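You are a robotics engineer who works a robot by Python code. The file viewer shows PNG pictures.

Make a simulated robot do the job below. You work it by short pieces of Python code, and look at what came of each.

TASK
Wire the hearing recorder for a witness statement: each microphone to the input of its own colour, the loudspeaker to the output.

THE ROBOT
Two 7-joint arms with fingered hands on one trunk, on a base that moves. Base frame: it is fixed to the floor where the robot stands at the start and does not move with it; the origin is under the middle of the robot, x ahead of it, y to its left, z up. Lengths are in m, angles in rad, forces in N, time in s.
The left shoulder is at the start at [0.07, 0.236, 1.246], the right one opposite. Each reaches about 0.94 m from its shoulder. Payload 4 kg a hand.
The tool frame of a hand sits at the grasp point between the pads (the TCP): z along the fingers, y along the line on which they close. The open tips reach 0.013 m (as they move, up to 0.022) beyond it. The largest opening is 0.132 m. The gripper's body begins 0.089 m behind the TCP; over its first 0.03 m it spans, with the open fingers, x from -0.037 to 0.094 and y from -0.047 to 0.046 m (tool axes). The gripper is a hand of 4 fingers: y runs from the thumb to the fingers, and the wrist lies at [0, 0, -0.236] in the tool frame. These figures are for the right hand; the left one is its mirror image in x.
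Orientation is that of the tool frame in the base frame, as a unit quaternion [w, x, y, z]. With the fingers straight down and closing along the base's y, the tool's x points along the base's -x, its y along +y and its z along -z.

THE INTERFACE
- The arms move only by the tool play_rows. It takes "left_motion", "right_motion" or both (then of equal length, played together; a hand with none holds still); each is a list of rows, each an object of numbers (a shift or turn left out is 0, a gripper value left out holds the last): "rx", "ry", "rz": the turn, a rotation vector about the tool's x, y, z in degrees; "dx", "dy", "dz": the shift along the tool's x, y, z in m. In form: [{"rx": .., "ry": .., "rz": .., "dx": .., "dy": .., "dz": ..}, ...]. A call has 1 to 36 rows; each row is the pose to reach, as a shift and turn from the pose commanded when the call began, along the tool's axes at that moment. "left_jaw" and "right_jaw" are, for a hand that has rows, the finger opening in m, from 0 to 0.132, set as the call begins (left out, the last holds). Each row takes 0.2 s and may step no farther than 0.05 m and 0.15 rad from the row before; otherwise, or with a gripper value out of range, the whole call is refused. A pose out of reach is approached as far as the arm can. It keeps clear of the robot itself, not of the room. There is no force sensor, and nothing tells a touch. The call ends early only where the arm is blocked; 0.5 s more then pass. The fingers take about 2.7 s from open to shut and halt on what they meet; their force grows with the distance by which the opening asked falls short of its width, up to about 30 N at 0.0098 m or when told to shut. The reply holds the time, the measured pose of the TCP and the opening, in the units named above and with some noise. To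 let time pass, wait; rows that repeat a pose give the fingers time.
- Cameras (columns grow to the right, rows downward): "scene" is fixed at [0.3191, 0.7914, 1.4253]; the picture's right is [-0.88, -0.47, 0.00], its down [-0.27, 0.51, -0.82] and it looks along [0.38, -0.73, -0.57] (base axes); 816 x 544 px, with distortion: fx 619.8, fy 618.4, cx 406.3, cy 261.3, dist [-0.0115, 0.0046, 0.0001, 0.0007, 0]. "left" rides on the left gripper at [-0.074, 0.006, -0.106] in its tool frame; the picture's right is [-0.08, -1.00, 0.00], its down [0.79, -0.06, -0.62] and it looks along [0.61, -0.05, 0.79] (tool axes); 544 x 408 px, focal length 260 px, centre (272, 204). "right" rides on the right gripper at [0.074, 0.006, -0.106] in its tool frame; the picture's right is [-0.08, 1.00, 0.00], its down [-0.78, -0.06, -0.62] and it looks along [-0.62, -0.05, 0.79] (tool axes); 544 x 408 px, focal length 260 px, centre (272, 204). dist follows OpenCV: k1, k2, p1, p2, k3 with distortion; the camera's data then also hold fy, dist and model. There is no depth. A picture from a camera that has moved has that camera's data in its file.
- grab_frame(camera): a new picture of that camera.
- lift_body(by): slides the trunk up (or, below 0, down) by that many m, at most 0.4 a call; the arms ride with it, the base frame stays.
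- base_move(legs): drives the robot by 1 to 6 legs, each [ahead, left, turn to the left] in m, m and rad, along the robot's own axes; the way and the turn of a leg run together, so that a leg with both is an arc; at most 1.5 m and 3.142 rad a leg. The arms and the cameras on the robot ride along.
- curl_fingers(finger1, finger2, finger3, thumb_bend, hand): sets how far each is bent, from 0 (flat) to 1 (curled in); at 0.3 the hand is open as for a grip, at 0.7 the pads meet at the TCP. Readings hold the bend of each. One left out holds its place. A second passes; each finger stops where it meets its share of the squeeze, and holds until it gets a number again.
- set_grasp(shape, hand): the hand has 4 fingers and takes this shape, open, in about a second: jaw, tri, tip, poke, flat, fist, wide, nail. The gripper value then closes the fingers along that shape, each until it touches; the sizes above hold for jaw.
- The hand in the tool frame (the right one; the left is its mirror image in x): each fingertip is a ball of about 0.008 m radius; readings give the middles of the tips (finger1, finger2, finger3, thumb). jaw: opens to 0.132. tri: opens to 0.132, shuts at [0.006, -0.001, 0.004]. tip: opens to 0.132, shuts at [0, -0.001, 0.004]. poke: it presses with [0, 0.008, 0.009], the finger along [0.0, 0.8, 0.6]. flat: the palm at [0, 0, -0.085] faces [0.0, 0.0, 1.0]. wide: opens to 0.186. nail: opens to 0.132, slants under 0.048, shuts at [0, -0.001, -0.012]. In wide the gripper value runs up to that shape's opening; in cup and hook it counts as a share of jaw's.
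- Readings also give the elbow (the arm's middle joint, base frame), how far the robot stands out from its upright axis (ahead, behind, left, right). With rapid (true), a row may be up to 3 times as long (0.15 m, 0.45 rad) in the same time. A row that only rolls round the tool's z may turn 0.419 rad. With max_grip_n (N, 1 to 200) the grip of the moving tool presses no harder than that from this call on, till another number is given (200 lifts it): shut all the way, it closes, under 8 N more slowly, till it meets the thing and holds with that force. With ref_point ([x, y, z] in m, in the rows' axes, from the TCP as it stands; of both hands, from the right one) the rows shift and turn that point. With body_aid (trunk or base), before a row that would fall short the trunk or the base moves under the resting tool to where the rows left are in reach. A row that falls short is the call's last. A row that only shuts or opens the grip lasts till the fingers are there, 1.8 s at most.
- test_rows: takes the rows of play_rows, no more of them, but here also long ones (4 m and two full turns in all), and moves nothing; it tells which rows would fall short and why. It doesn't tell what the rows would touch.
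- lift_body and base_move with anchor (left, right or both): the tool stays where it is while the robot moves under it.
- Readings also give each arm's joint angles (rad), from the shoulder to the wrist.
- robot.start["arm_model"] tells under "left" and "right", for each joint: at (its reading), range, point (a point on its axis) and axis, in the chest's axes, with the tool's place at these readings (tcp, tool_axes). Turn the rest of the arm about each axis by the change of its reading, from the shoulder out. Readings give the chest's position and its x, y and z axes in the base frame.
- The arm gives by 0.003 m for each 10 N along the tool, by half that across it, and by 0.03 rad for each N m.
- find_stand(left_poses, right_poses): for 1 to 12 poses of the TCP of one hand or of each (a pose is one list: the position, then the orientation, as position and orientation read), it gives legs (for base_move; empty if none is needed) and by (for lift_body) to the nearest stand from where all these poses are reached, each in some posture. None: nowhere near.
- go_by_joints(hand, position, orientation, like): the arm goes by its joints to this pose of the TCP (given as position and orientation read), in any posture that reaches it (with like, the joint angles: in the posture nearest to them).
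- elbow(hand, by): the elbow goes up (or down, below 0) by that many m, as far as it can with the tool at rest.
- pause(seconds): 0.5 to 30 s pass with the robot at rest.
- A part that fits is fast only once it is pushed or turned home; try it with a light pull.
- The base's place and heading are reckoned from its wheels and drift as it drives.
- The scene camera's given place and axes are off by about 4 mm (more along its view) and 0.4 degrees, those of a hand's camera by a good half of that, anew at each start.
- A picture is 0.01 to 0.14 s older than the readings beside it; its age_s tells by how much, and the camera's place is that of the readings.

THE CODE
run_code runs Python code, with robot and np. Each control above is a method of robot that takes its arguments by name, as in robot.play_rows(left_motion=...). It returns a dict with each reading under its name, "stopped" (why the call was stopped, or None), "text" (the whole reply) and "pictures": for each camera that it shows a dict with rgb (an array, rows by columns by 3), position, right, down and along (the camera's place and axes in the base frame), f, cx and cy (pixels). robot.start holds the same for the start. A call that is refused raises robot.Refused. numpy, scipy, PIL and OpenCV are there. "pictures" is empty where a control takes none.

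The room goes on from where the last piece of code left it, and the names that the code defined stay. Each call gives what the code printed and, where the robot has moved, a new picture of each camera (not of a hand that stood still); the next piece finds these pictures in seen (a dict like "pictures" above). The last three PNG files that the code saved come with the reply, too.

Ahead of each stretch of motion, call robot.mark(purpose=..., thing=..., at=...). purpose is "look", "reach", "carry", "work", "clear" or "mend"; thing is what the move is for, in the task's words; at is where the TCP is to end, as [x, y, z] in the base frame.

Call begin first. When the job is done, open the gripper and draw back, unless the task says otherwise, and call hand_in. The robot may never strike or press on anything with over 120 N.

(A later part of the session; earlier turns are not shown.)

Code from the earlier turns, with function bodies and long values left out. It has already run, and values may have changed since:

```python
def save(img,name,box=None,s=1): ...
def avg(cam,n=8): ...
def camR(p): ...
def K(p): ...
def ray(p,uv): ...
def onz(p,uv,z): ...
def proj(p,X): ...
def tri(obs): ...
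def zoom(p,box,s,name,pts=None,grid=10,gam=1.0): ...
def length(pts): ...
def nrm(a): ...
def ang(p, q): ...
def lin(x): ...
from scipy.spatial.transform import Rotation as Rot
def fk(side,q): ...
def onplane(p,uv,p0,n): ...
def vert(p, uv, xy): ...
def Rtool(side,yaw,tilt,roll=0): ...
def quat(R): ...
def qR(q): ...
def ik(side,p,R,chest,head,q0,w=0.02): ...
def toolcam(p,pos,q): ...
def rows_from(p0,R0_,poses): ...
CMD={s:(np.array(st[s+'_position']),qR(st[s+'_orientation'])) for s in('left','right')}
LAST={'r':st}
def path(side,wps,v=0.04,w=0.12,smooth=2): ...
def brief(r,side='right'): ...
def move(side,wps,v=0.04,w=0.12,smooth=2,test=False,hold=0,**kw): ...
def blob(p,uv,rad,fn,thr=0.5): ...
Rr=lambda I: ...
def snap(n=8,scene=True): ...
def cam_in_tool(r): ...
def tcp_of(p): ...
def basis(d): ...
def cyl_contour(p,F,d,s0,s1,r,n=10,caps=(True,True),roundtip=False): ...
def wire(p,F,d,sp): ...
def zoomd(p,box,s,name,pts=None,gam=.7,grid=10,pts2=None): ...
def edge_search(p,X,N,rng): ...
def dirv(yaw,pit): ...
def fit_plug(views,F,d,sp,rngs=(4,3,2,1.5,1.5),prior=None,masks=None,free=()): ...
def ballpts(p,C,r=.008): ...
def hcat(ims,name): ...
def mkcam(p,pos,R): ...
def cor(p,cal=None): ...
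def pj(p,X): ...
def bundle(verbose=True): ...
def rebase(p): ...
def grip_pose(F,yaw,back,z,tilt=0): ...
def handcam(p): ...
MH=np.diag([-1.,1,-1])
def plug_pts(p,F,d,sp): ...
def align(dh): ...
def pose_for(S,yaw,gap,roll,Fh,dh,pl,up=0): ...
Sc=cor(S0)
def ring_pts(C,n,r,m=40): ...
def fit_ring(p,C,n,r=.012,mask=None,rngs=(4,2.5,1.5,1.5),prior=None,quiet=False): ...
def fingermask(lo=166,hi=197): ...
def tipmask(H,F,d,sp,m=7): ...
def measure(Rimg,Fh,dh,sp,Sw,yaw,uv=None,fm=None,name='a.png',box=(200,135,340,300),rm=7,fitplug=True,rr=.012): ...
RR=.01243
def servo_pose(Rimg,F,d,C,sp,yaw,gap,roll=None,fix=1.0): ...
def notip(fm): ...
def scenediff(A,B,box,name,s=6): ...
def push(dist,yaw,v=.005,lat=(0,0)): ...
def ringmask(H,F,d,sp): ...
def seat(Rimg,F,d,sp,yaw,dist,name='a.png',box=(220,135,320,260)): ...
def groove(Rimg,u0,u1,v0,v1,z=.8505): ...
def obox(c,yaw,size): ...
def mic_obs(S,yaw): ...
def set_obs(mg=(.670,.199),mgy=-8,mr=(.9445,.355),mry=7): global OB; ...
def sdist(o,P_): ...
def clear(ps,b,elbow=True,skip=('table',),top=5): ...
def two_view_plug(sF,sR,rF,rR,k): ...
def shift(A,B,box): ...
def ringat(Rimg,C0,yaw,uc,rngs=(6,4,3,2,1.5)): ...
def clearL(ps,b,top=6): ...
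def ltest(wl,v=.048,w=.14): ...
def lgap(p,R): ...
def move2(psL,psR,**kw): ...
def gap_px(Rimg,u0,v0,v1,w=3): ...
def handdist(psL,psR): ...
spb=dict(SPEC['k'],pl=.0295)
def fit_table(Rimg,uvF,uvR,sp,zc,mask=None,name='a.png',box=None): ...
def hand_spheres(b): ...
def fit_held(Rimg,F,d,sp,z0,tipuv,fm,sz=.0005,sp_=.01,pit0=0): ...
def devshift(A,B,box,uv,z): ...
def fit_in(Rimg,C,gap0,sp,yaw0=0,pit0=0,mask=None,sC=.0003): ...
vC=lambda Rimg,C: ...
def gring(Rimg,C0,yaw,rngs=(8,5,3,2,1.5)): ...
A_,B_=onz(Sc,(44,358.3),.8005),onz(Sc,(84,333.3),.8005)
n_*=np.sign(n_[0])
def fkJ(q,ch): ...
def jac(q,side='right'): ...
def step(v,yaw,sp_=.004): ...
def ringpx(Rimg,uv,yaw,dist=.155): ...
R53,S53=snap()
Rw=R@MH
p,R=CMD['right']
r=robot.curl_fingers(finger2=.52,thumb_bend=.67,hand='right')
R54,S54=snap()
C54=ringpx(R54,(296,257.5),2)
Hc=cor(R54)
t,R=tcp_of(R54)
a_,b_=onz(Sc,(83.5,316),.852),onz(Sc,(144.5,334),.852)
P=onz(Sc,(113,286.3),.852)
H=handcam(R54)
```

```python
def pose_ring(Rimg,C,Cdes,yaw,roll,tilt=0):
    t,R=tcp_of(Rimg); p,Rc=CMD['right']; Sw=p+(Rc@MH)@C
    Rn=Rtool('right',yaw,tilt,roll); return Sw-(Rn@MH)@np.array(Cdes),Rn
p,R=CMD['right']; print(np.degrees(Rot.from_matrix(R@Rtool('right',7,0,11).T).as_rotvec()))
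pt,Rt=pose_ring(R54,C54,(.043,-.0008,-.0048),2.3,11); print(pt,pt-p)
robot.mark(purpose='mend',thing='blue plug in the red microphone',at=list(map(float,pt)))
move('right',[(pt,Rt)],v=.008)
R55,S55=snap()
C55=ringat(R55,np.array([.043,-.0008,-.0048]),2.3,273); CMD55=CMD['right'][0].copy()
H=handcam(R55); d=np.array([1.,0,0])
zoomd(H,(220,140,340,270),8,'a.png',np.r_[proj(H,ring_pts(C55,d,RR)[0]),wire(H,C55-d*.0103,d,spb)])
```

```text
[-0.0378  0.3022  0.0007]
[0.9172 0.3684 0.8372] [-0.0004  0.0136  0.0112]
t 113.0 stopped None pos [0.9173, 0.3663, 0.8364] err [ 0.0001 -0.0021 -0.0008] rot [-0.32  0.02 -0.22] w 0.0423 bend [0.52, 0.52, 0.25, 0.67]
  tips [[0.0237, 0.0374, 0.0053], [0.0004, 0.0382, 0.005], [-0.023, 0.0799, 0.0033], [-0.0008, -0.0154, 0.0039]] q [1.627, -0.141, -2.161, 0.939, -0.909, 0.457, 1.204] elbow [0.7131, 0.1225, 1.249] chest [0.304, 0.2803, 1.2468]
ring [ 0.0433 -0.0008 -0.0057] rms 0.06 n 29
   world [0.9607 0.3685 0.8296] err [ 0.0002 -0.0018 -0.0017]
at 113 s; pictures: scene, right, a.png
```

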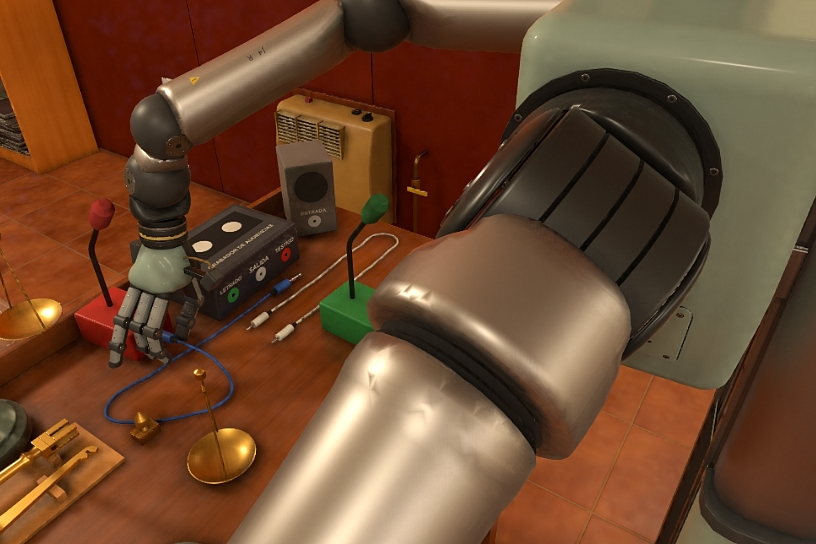

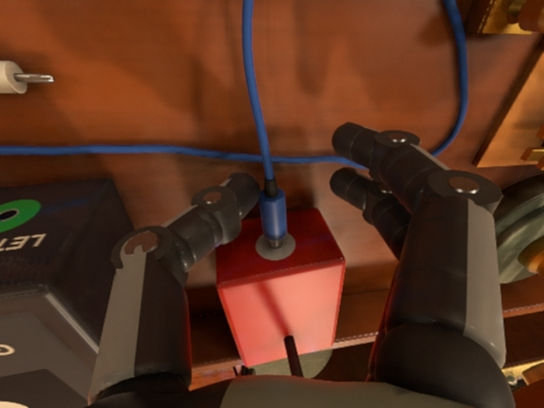

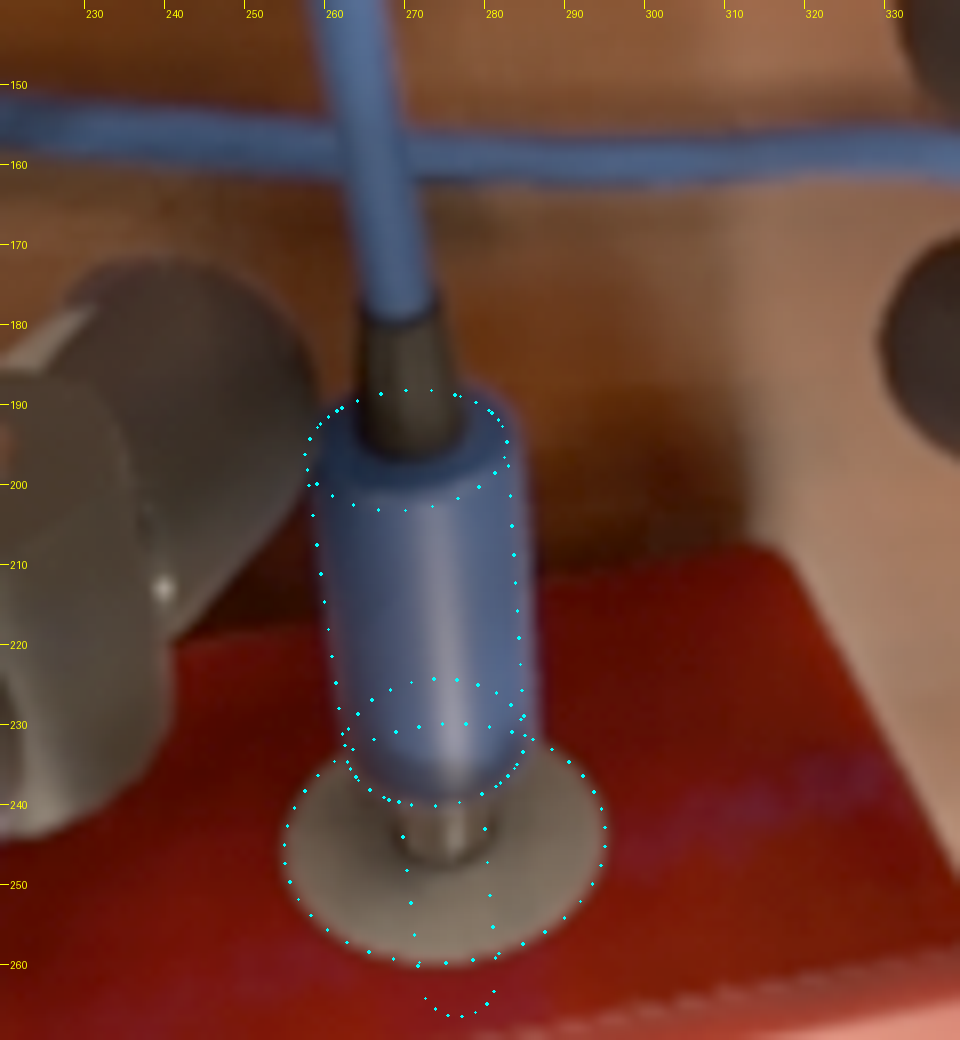

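```python
r=robot.curl_fingers(finger2=.78,thumb_bend=.73,hand='right'); LAST['r']=r; brief(r)
R56,S56=snap()
C56=ringat(R56,C55,2.3,273); print((C56-C55)*1e3)
H=handcam(R56)
zoomd(H,(220,140,340,270),8,'a.png',np.r_[proj(H,ring_pts(C56,d,RR)[0])])
print(shift(R55,R56,(12,60,70,95)))
```

```text
t 114.0 stopped None pos [0.9169, 0.3645, 0.8348] err [-0.0003 -0.0039 -0.0024] rot [-0.45  0.12 -0.1 ] w 0.035 bend [0.52, 0.66, 0.25, 0.71]
  tips [[0.0237, 0.0374, 0.0053], [0.0005, 0.0164, 0.0026], [-0.023, 0.0799, 0.0033], [-0.0006, -0.0073, 0.003]] q [1.625, -0.141, -2.161, 0.941, -0.908, 0.457, 1.204] elbow [0.7131, 0.1225, 1.249] chest [0.3039, 0.2801, 1.2468]
ring [ 0.046   0.0037 -0.0075] rms 0.1 n 25
   world [0.962  0.3729 0.8288] err [-0.0009 -0.0023 -0.0016]
[ 2.653   4.4965 -1.7554]
(array([1.375, 1.875]), 0.949)
at 114 s; pictures: scene, right, a.png
```

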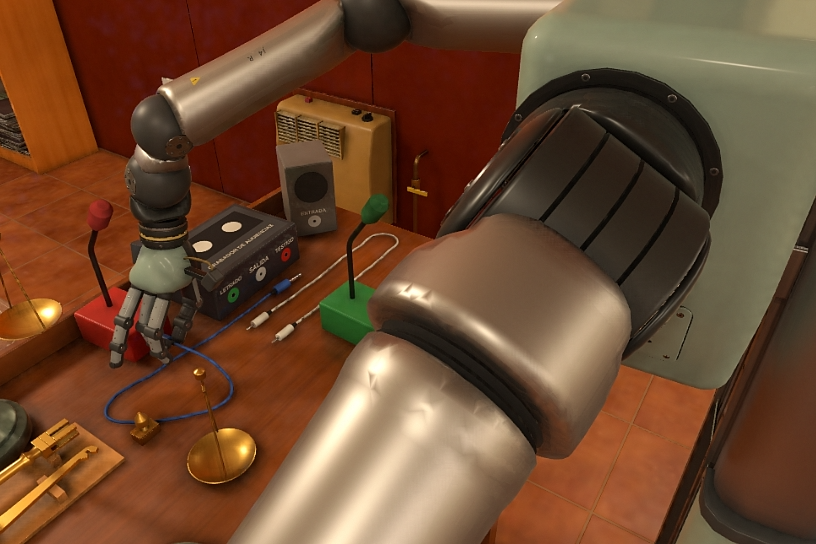

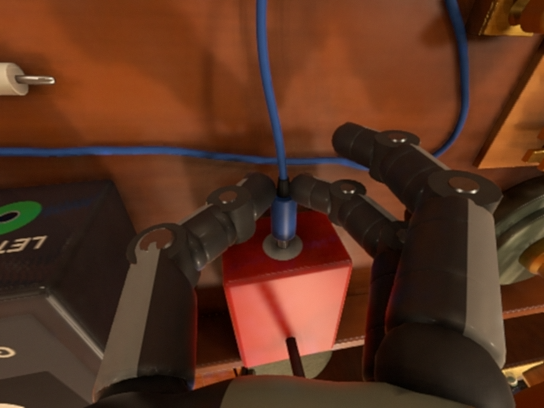

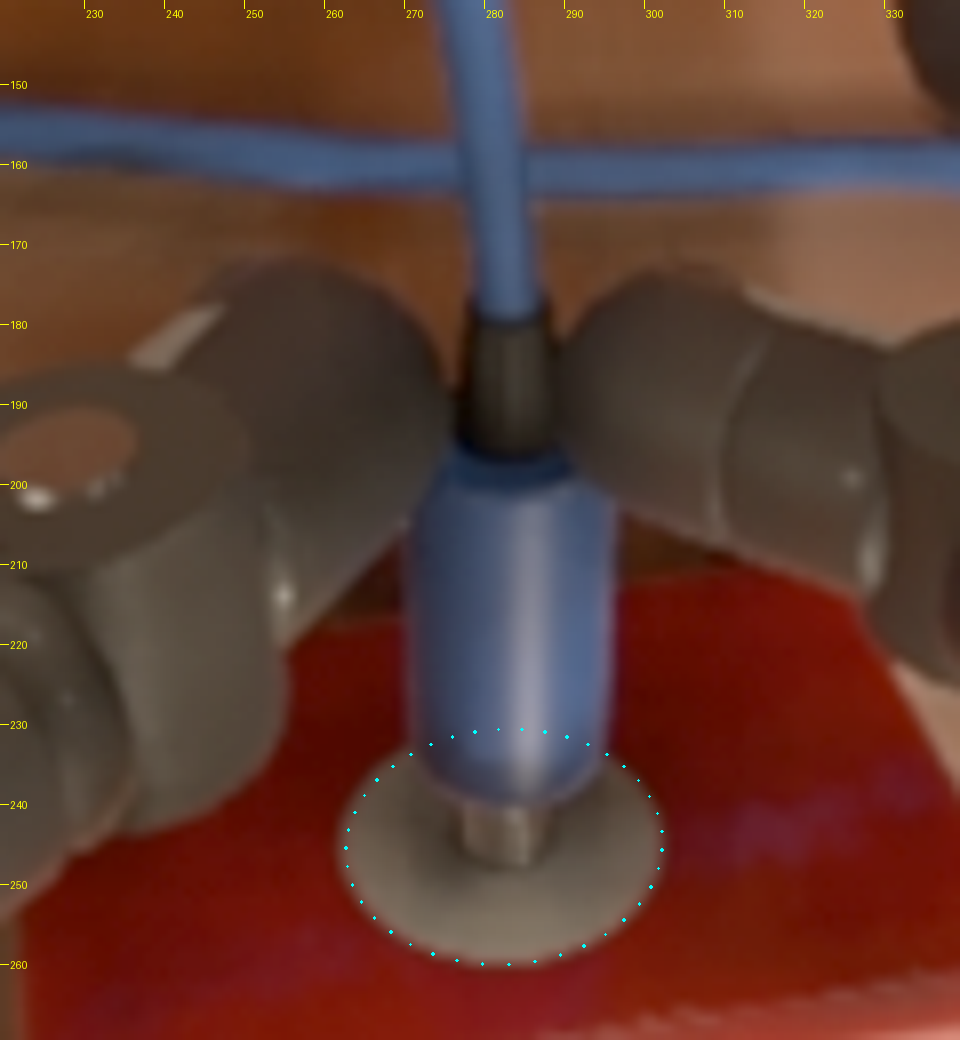

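```python
p,R=CMD['right']
robot.mark(purpose='work',thing='blue plug into the red microphone',at=list(map(float,p+[.011,0,0])))
step([8,-.9,1.4],.3)
R57,S57=snap()
C57=ringat(R57,C56+[-.003,0,.001],0,283); print((C57-C56)*1e3)
H=handcam(R57)
zoomd(H,(220,140,340,270),8,'a.png',np.r_[proj(H,ring_pts(C57,d,RR)[0])])
print(shift(R56,R57,(12,60,70,95)))
print('red neck',devshift(S56,S57,(103,295,117,311),(110,303),.853))
```

```text
t 115.1 stopped None pos [0.9221, 0.3683, 0.8361] err [-0.0031  0.0008 -0.0025] rot [-0.21  0.21  0.25] w 0.035 bend [0.52, 0.66, 0.25, 0.71]
  tips [[0.0237, 0.0374, 0.0053], [0.0005, 0.0164, 0.0026], [-0.023, 0.0799, 0.0033], [-0.0006, -0.0073, 0.003]] q [1.62, -0.164, -2.176, 0.887, -0.909, 0.496, 1.182] elbow [0.7116, 0.1284, 1.2449] chest [0.3057, 0.2807, 1.2481]
ring [ 0.0433  0.0033 -0.0067] rms 0.11 n 29
   world [0.9645 0.3742 0.8295] err [-0.0037  0.0003 -0.0028]
[-2.6516 -0.4101  0.7339]
(array([ -8.5, -12. ]), 0.487)
red neck (array([0.0046, 0.0001, 0.    ]), 0.991)
at 115 s; pictures: scene, right, a.png
```

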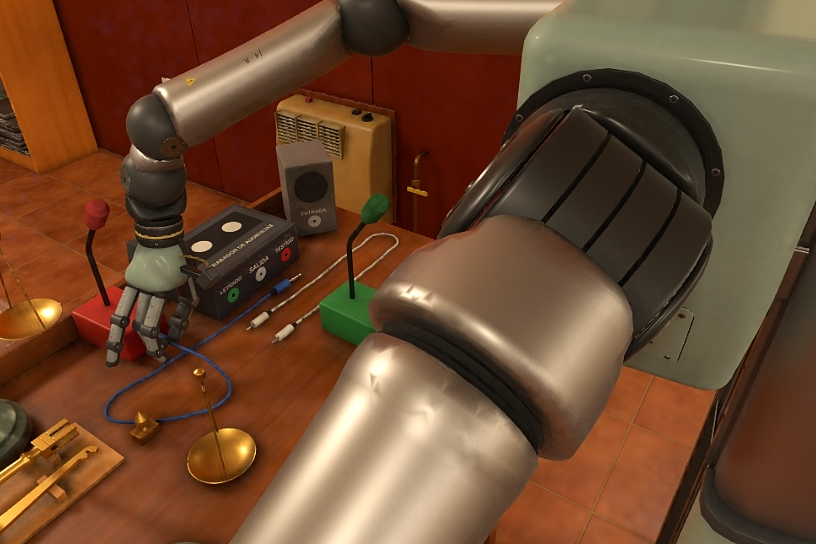

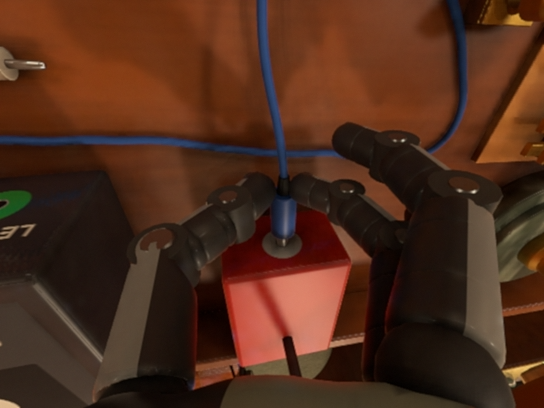

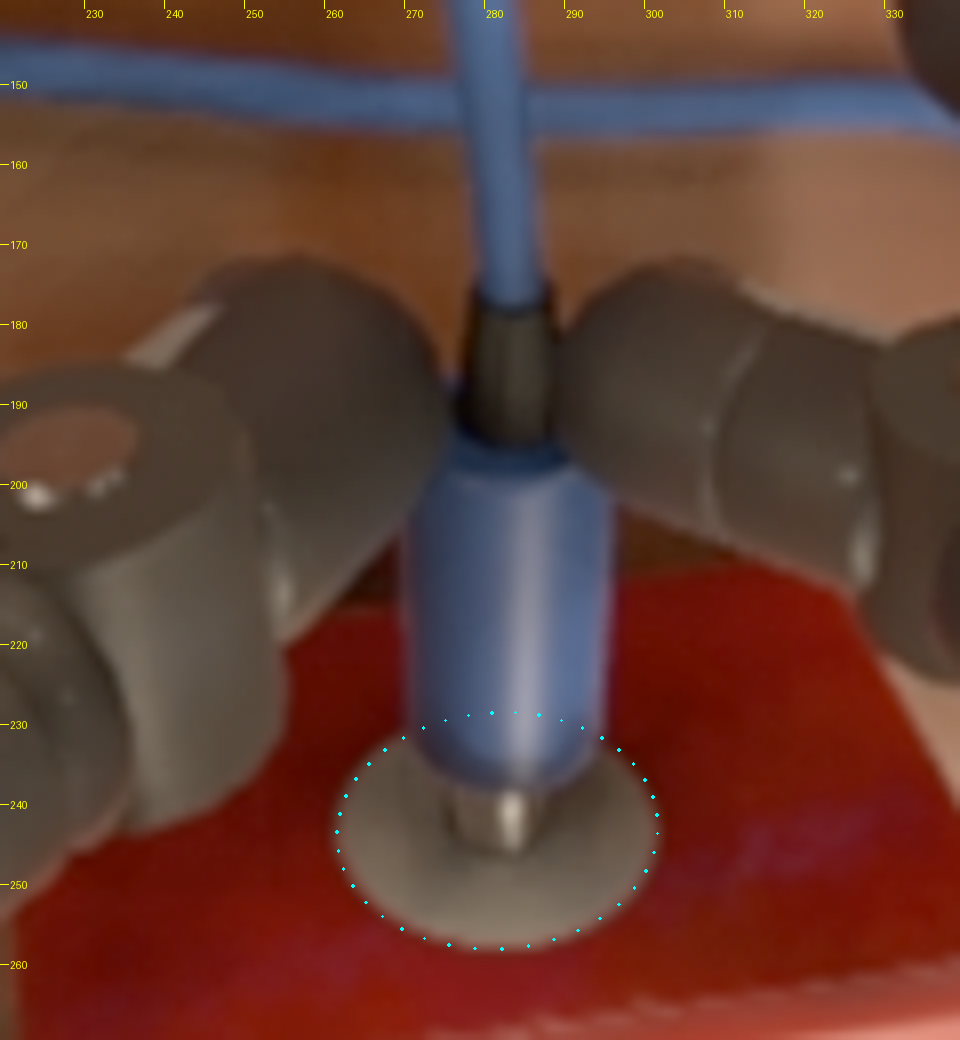

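```python
step([8,-.5,1.0],0)
R58,S58=snap()
C58=ringat(R58,C57+[-.003,0,.001],0,283); print((C58-C57)*1e3)
H=handcam(R58)
zoomd(H,(220,140,340,270),8,'a.png',np.r_[proj(H,ring_pts(C58,d,RR)[0])])
print('red neck',devshift(S56,S58,(103,295,117,311),(110,303),.853))
```

```text
t 116.4 stopped None pos [0.9269, 0.369, 0.8374] err [-0.0063  0.002  -0.0022] rot [0.01 0.52 0.63] w 0.0344 bend [0.52, 0.64, 0.25, 0.71]
  tips [[0.0237, 0.0374, 0.0053], [0.0009, 0.0195, 0.0032], [-0.023, 0.0799, 0.0033], [0.0003, -0.0055, 0.0019]] q [1.609, -0.187, -2.196, 0.833, -0.908, 0.532, 1.161] elbow [0.7114, 0.1325, 1.2415] chest [0.3043, 0.2824, 1.2474]
ring [ 0.0407  0.004  -0.0073] rms 0.16 n 28
   world [0.9663 0.3778 0.8296] err [-0.0072  0.0034 -0.0032]
[-2.6506  0.7547 -0.5701]
red neck (array([0.0066, 0.0002, 0.    ]), 0.966)
at 116 s; pictures: scene, right, a.png
```

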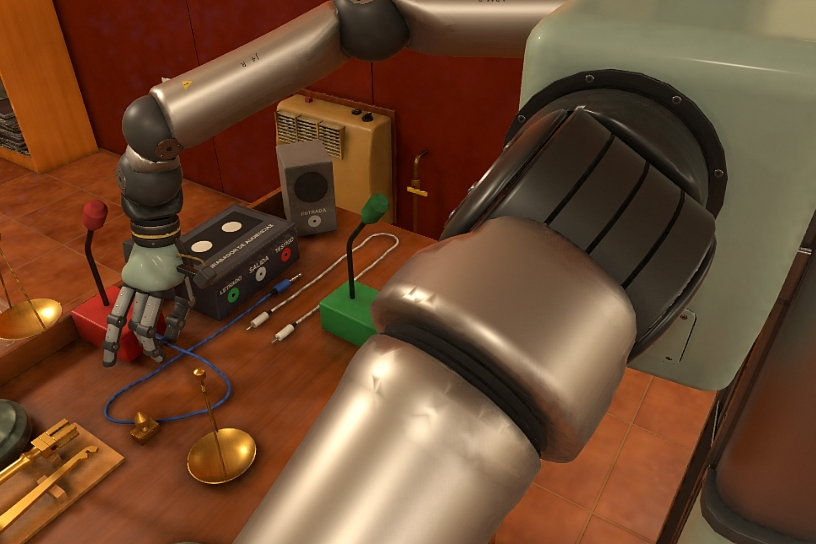

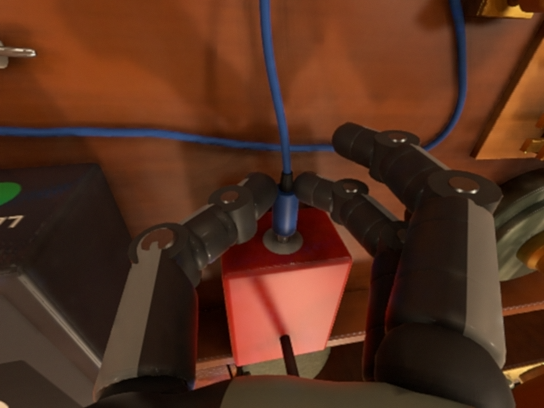

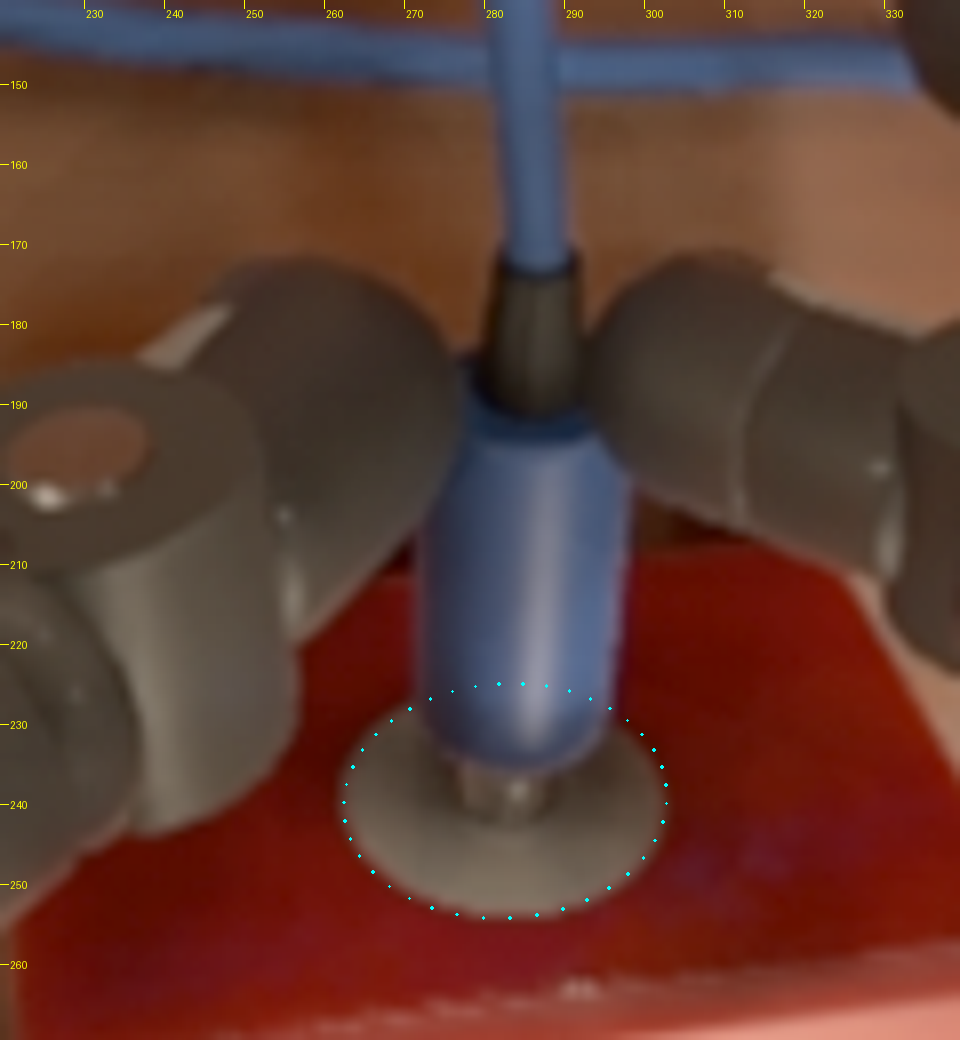

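```python
p,R=CMD['right']
Hc=cor(R58)
a_,b_=onz(Sc,(68.5,313.5),.852),onz(Sc,(104,330),.852)
zoom(S58,(50,270,150,380),8,'b.png',gam=.7)
Rn=Rot.from_euler('z',-6.5,degrees=True).as_matrix()@R
move('right',[(p+np.array([.0035,.0085,0]),Rn)],v=.004,w=.05)
R59,S59=snap()
C59=ringat(R59,C58+[-.002,0,.0],-4.5,283); print((C59-C58)*1e3)
H=handcam(R59)
zoomd(H,(220,140,340,270),8,'a.png',np.r_[proj(H,ring_pts(C59,d,RR)[0])])
zoom(S59,(50,270,150,380),8,'c.png',gam=.7)
print('red neck',devshift(S56,S59,(103,295,117,311),(110,303),.853))
```

```text
t 117.7 stopped None pos [0.935, 0.3748, 0.838] err [-0.0017 -0.0007 -0.0016] rot [0.03 0.27 0.2 ] w 0.0353 bend [0.52, 0.65, 0.25, 0.7]
  tips [[0.0237, 0.0374, 0.0053], [0.0003, 0.0183, 0.0033], [-0.023, 0.0799, 0.0033], [-0.0008, -0.0064, 0.0038]] q [1.595, -0.201, -2.162, 0.799, -0.934, 0.49, 1.251] elbow [0.708, 0.1397, 1.2386] chest [0.3049, 0.2802, 1.2467]
ring [0.0258 0.0042 0.0051] rms 0.36 n 12
   world [0.959  0.3761 0.8429] err [-0.0036 -0.0008 -0.0023]
[-14.8655   0.1994  12.374 ]
red neck (array([ 0.0341, -0.0145,  0.    ]), 0.789)
at 118 s; pictures: scene, right, b.png, a.png, c.png
```

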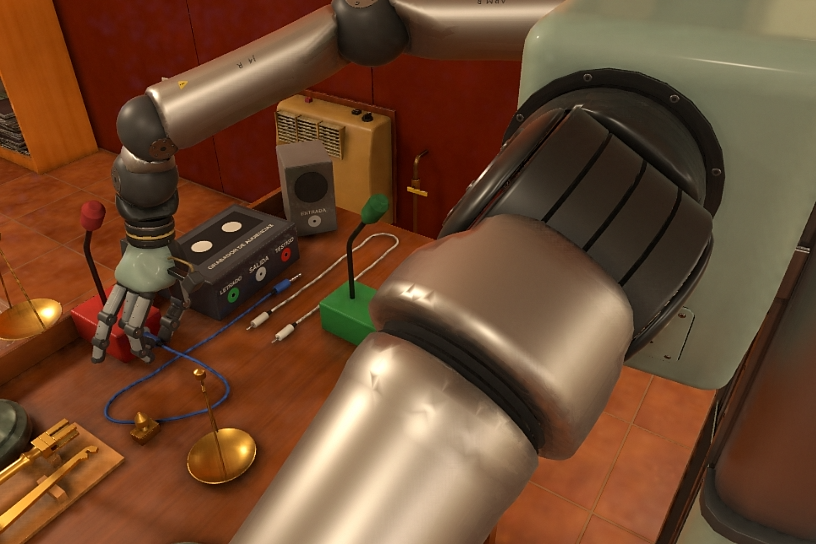

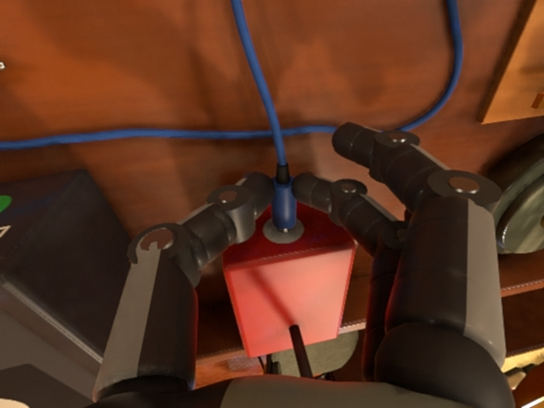

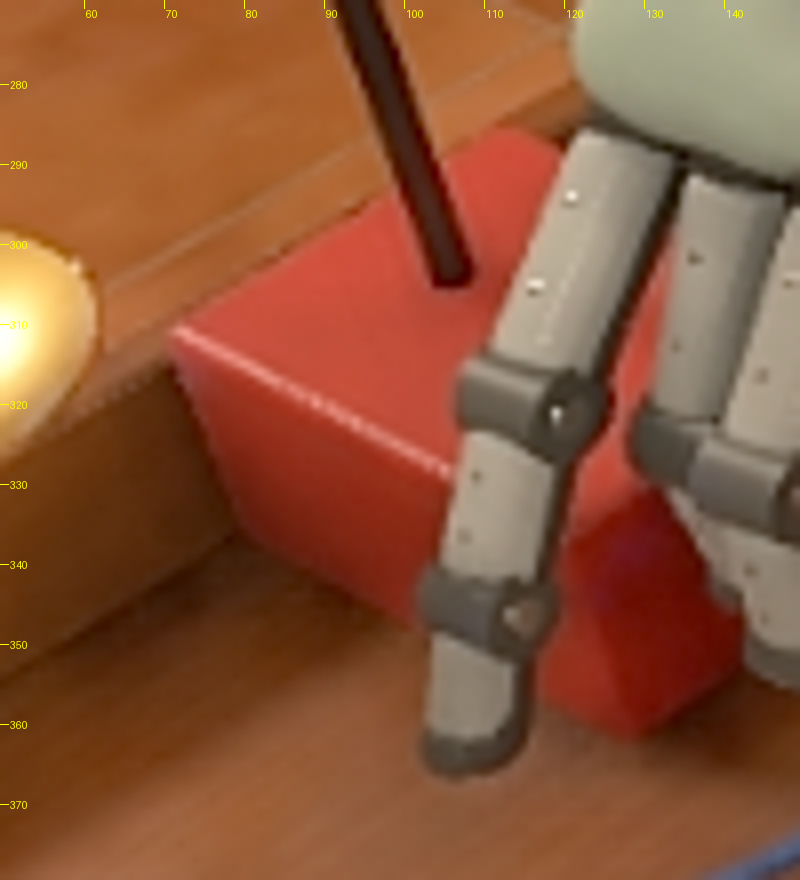

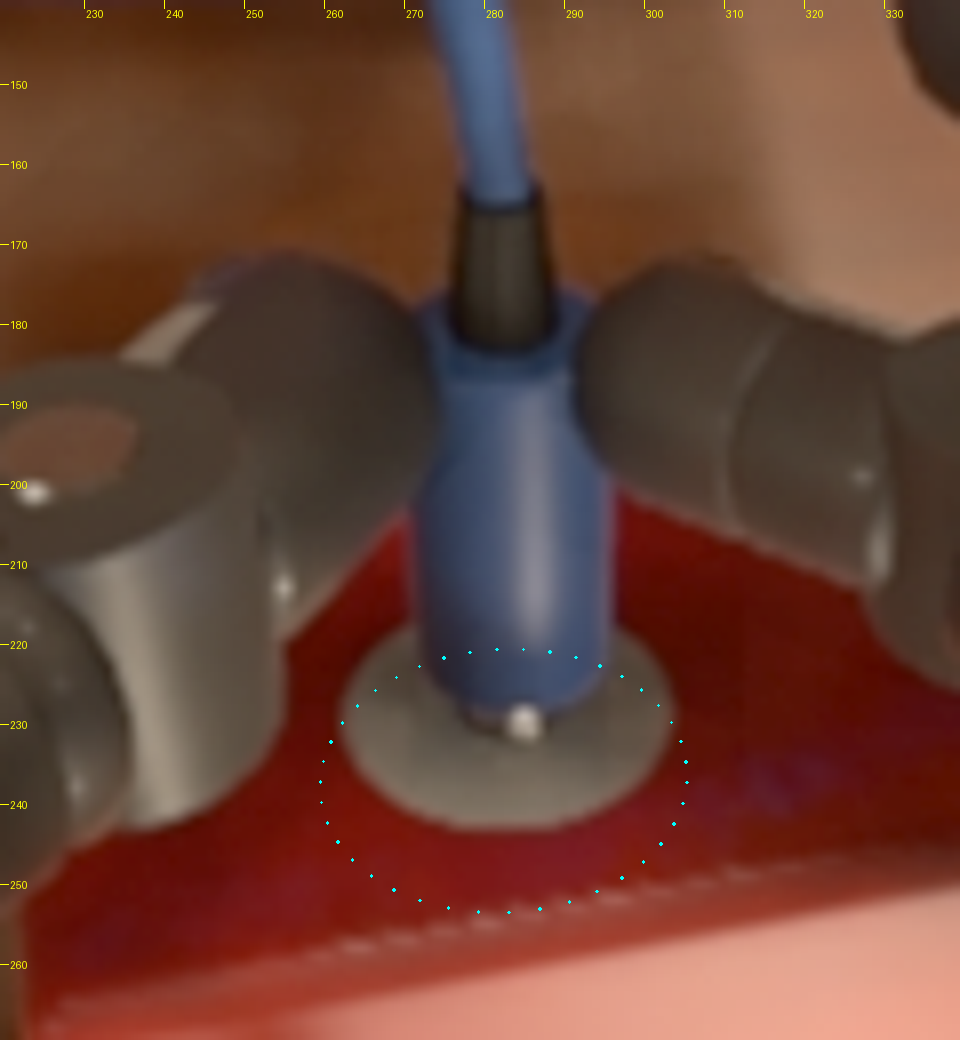

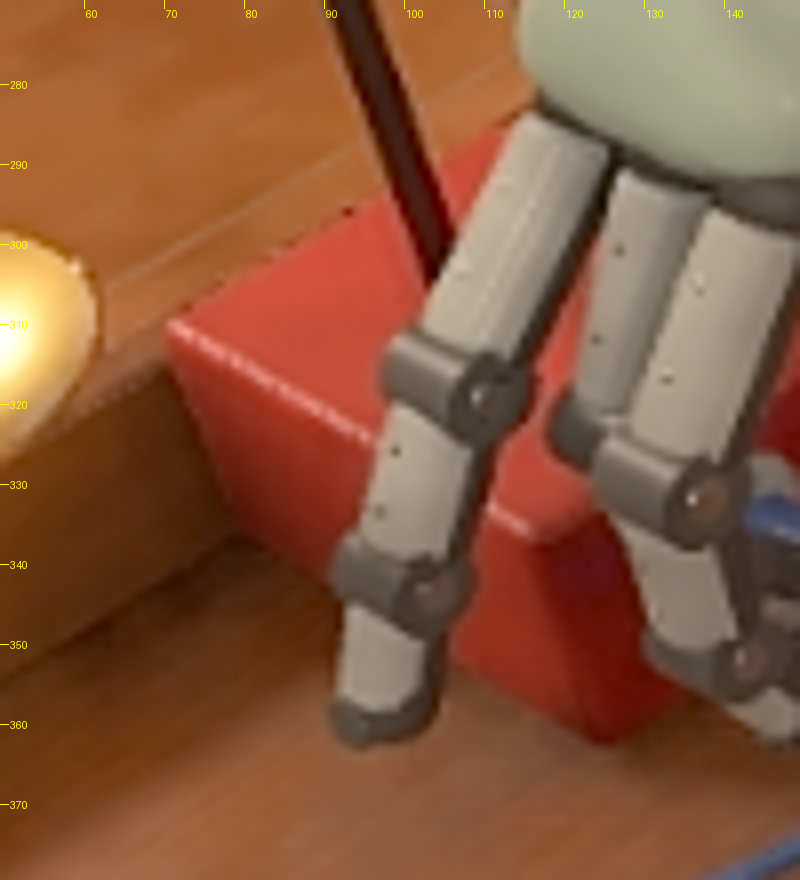

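```python
C59=ringpx(R59,(283,229.5),-4.5)
step([7.5,-.6,.6],-5)
R60,S60=snap()
zoomd(handcam(R60),(220,140,340,270),8,'a.png',np.array([[0,0]]))
print(gap_px(R60,277,212,250),gap_px(R59,277,222,250))
```

```text
ring [ 0.0334  0.0046 -0.0091] rms 0.07 n 29
   world [0.9668 0.3786 0.8291] err [-0.0036 -0.0008 -0.0023]
t 118.5 stopped None pos [0.9424, 0.3747, 0.8406] err [-0.0017  0.0004  0.0004] rot [ 0.14  0.17 -0.04] w 0.0334 bend [0.52, 0.68, 0.25, 0.71]
  tips [[0.0237, 0.0374, 0.0053], [0.0001, 0.014, 0.0007], [-0.023, 0.0799, 0.0033], [0.0004, -0.0056, 0.0017]] q [1.592, -0.218, -2.182, 0.745, -0.934, 0.525, 1.236] elbow [0.706, 0.1451, 1.2371] chest [0.3044, 0.2802, 1.2467]
(np.float64(247.5), np.float64(212.5), np.float64(-35.0)) (np.float64(231.6), np.float64(242.7), np.float64(11.1))
at 118 s; pictures: scene, right, a.png
```

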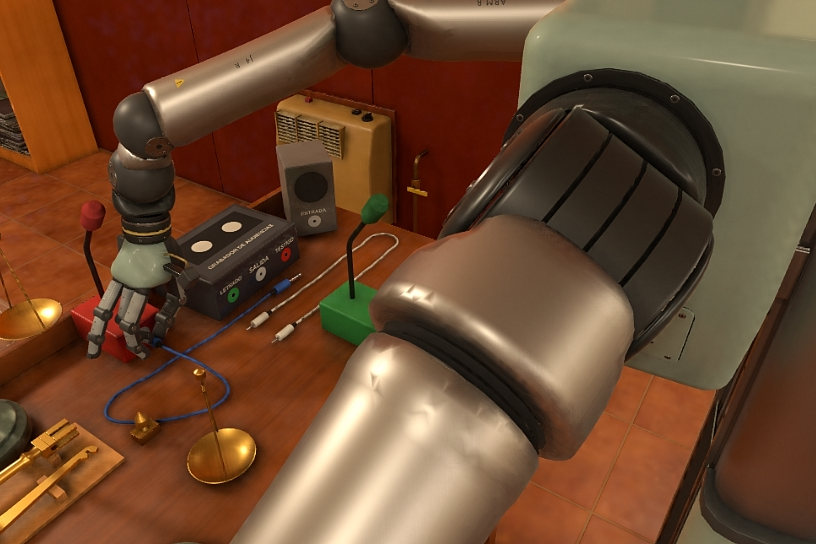

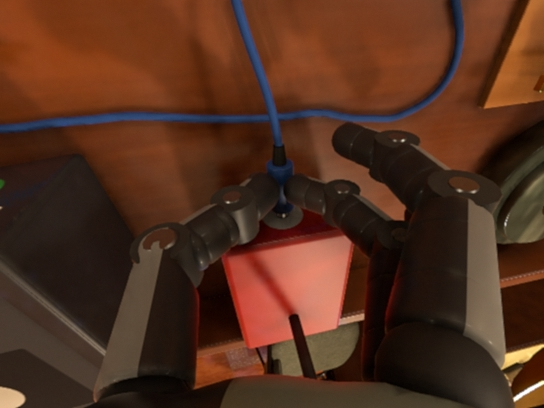

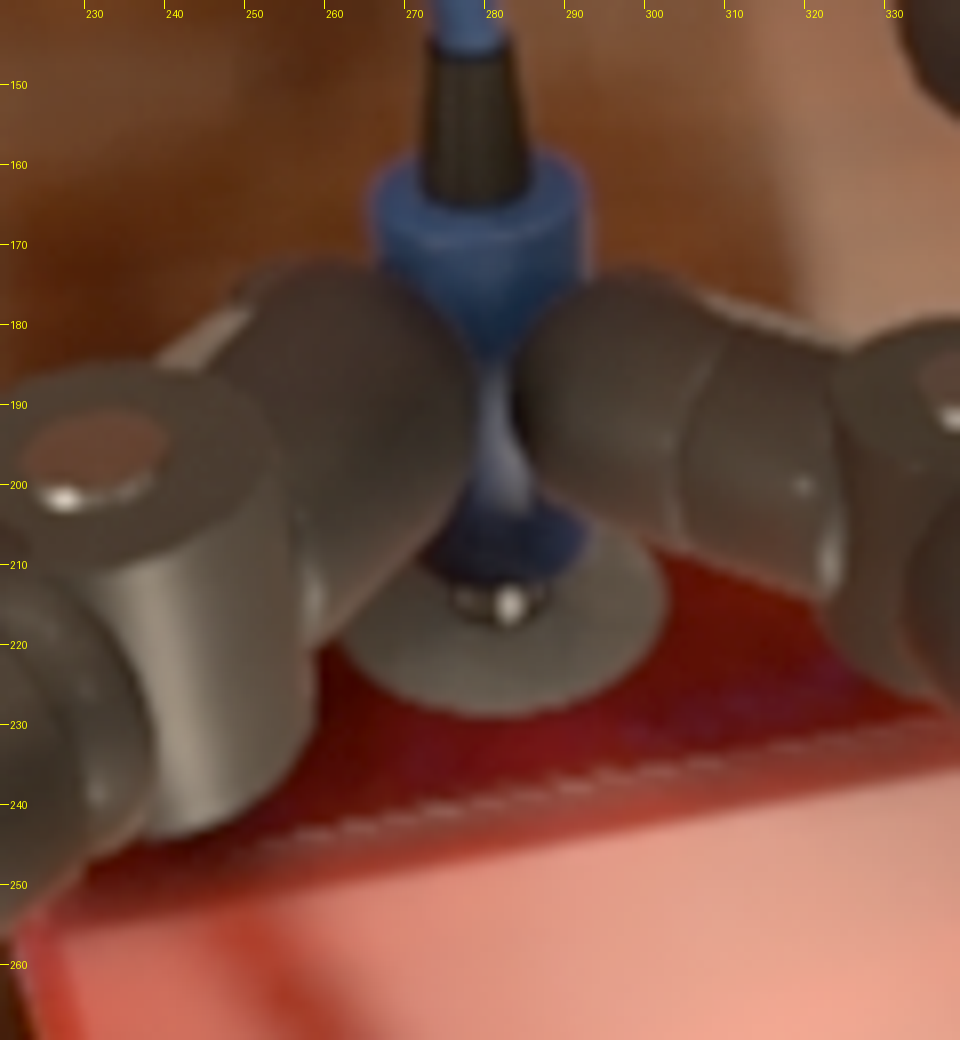

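```python
r=robot.curl_fingers(finger2=.60,thumb_bend=.655,hand='right'); LAST['r']=r; brief(r)
R61=snap(scene=False)
C61=ringpx(R61,(283,215),-5)
pt,Rt=pose_ring(R61,C61,(.006+.0283+.0048,.003,-.003),-5,11); print(pt,pt-CMD['right'][0])
zoomd(handcam(R61),(220,130,340,260),8,'a.png',proj(handcam(R61),ring_pts(C61,d,RR)[0]))
```

```text
t 119.6 stopped None pos [0.9452, 0.3729, 0.8394] err [ 0.0011 -0.0014 -0.0008] rot [-0.21 -0.03 -0.18] w 0.045 bend [0.52, 0.6, 0.25, 0.64]
  tips [[0.0237, 0.0374, 0.0053], [0.0005, 0.0232, 0.0047], [-0.023, 0.0799, 0.0033], [-0.0005, -0.0179, 0.0023]] q [1.588, -0.222, -2.187, 0.735, -0.932, 0.527, 1.234] elbow [0.7081, 0.1468, 1.2364] chest [0.307, 0.2799, 1.2467]
ring [ 0.0208  0.0067 -0.0104] rms 0.07 n 28
   world [0.9656 0.3797 0.8311] err [ 0.     -0.0015 -0.0001]
[0.9262 0.3812 0.8336] [-0.0179  0.0069 -0.0066]
at 120 s; pictures: scene, right, a.png
```

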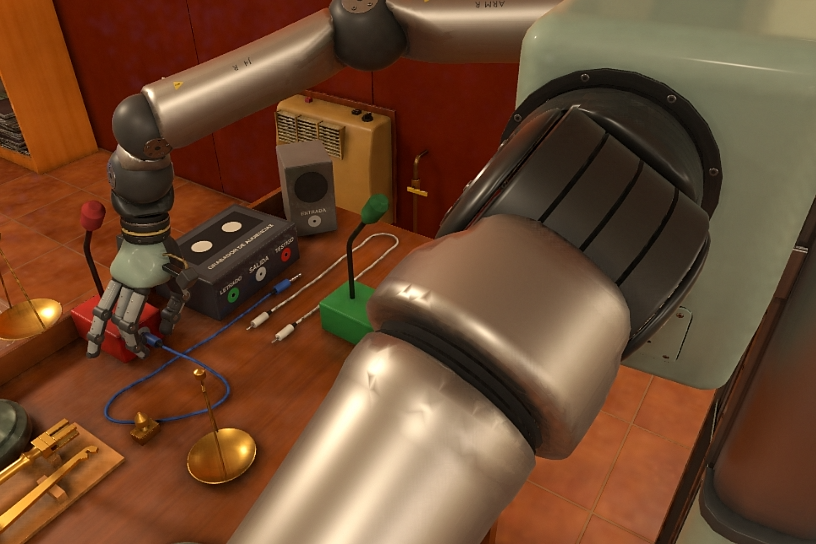

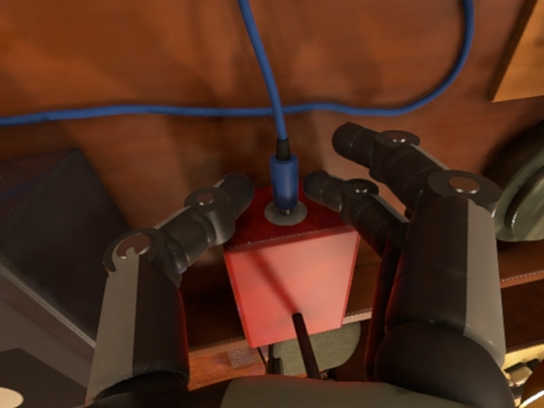

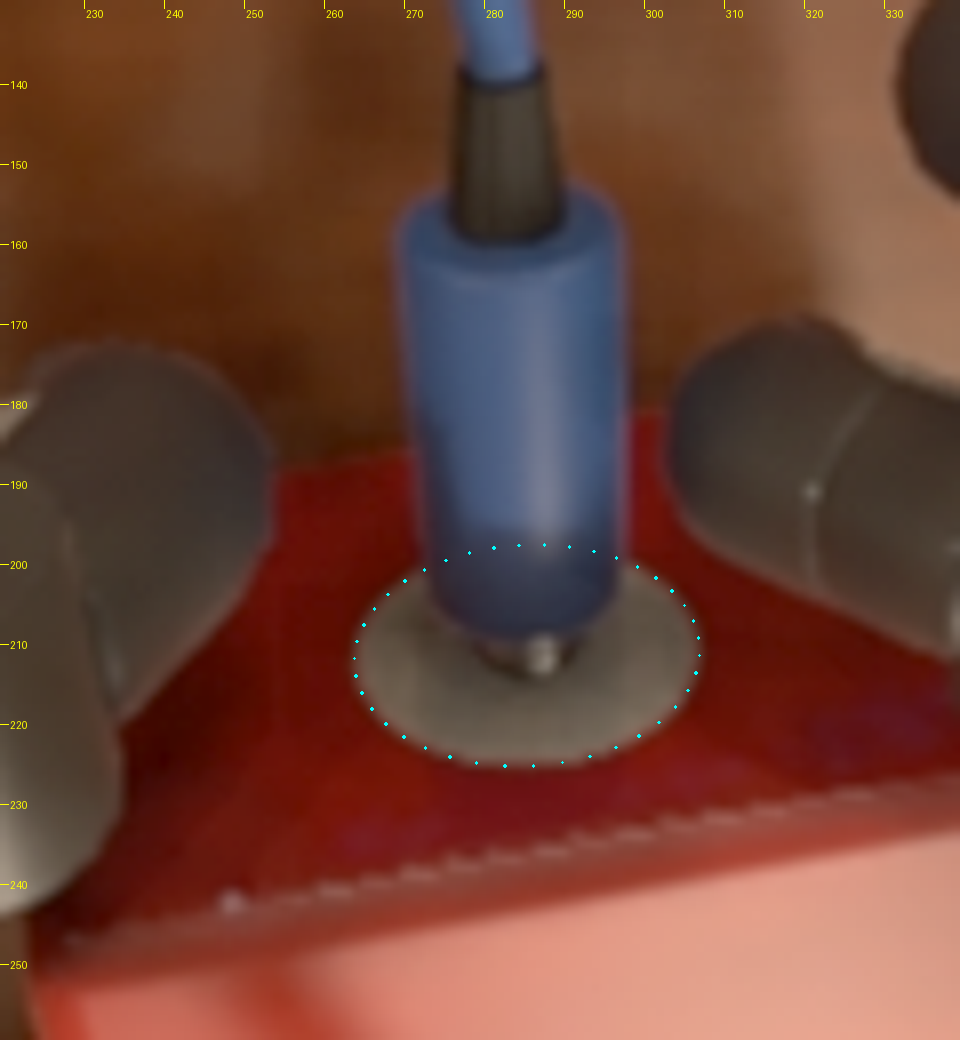

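```python
p,R=CMD['right']
robot.mark(purpose='mend',thing='blue plug in the red microphone',at=list(map(float,pt)))
move('right',[(p+(pt-p)*[.5,.4,.15],R),(pt,Rt)],v=.008)
R62=snap(scene=False)
C62=ringat(R62,np.array([.0391,.003,-.003]),-5,279); CMD62=CMD['right'][0].copy()
H=handcam(R62); spb2=dict(spb,r=.0071,L=.0283)
zoomd(H,(220,140,340,270),8,'a.png',np.r_[proj(H,ring_pts(C62,d,RR)[0]),wire(H,C62-d*.006,d,spb2)])
```

```text
t 120.8 stopped None pos [0.9273, 0.3803, 0.8338] err [ 0.0011 -0.0009  0.0002] rot [-0.21 -0.1   0.15] w 0.045 bend [0.52, 0.6, 0.25, 0.64]
  tips [[0.0237, 0.0374, 0.0053], [-0.0006, 0.025, 0.0047], [-0.023, 0.0799, 0.0033], [-0.0005, -0.0179, 0.0023]] q [1.588, -0.192, -2.136, 0.836, -0.941, 0.442, 1.278] elbow [0.7105, 0.1375, 1.2355] chest [0.3068, 0.2798, 1.2467]
ring [ 0.0399  0.0018 -0.0029] rms 0.06 n 29
   world [0.9663 0.3817 0.8305] err [ 0.0001  0.0015 -0.0006]
at 121 s; pictures: scene, right, a.png
```

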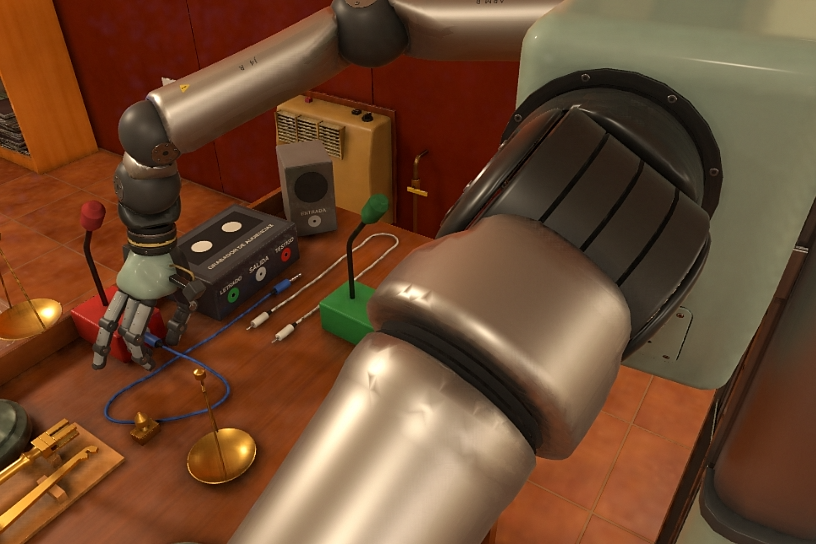

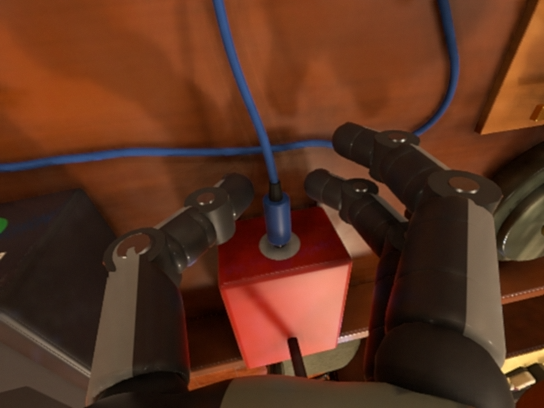

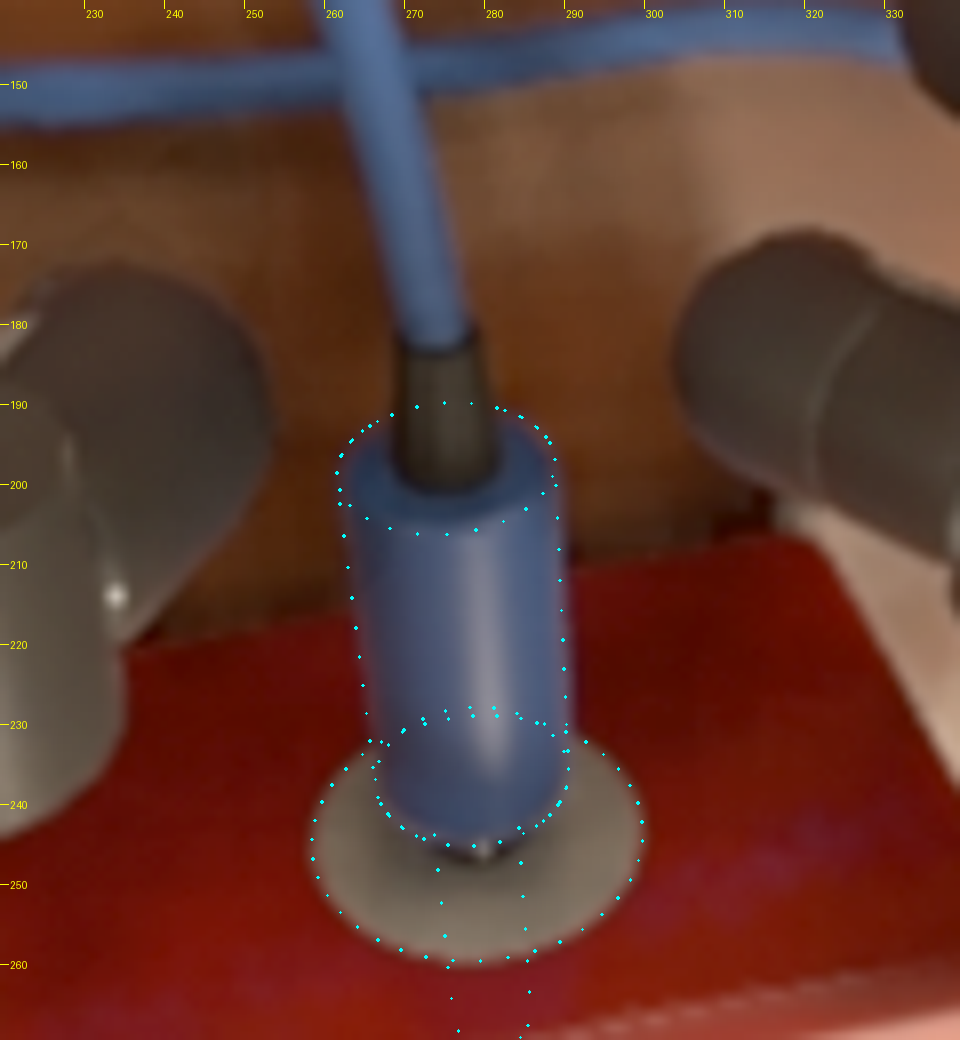

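```python
r=robot.curl_fingers(finger2=.78,thumb_bend=.735,hand='right'); LAST['r']=r; brief(r)
R63,S63=snap()
C63=ringat(R63,C62+[0,.002,0],-5.5,281); print((C63-C62)*1e3)
H=handcam(R63)
zoomd(H,(220,140,340,270),8,'a.png',np.r_[proj(H,ring_pts(C63,d,RR)[0])])
print(shift(R62,R63,(470,90,535,145)))
```

```text
t 122.0 stopped None pos [0.9255, 0.3798, 0.832] err [-0.0007 -0.0014 -0.0016] rot [-0.2   0.13  0.18] w 0.0336 bend [0.52, 0.69, 0.25, 0.72]
  tips [[0.0237, 0.0374, 0.0053], [-0.0005, 0.0122, 0.0005], [-0.023, 0.0799, 0.0033], [-0.0006, -0.0048, 0.002]] q [1.587, -0.19, -2.136, 0.84, -0.942, 0.44, 1.279] elbow [0.7119, 0.137, 1.2351] chest [0.3065, 0.2794, 1.2467]
ring [ 0.0416  0.0033 -0.0025] rms 0.06 n 29
   world [0.967  0.3803 0.8303] err [-0.0011 -0.001  -0.0015]
[1.7424 1.4633 0.4354]
(array([2.75 , 2.125]), 0.996)
at 122 s; pictures: scene, right, a.png
```

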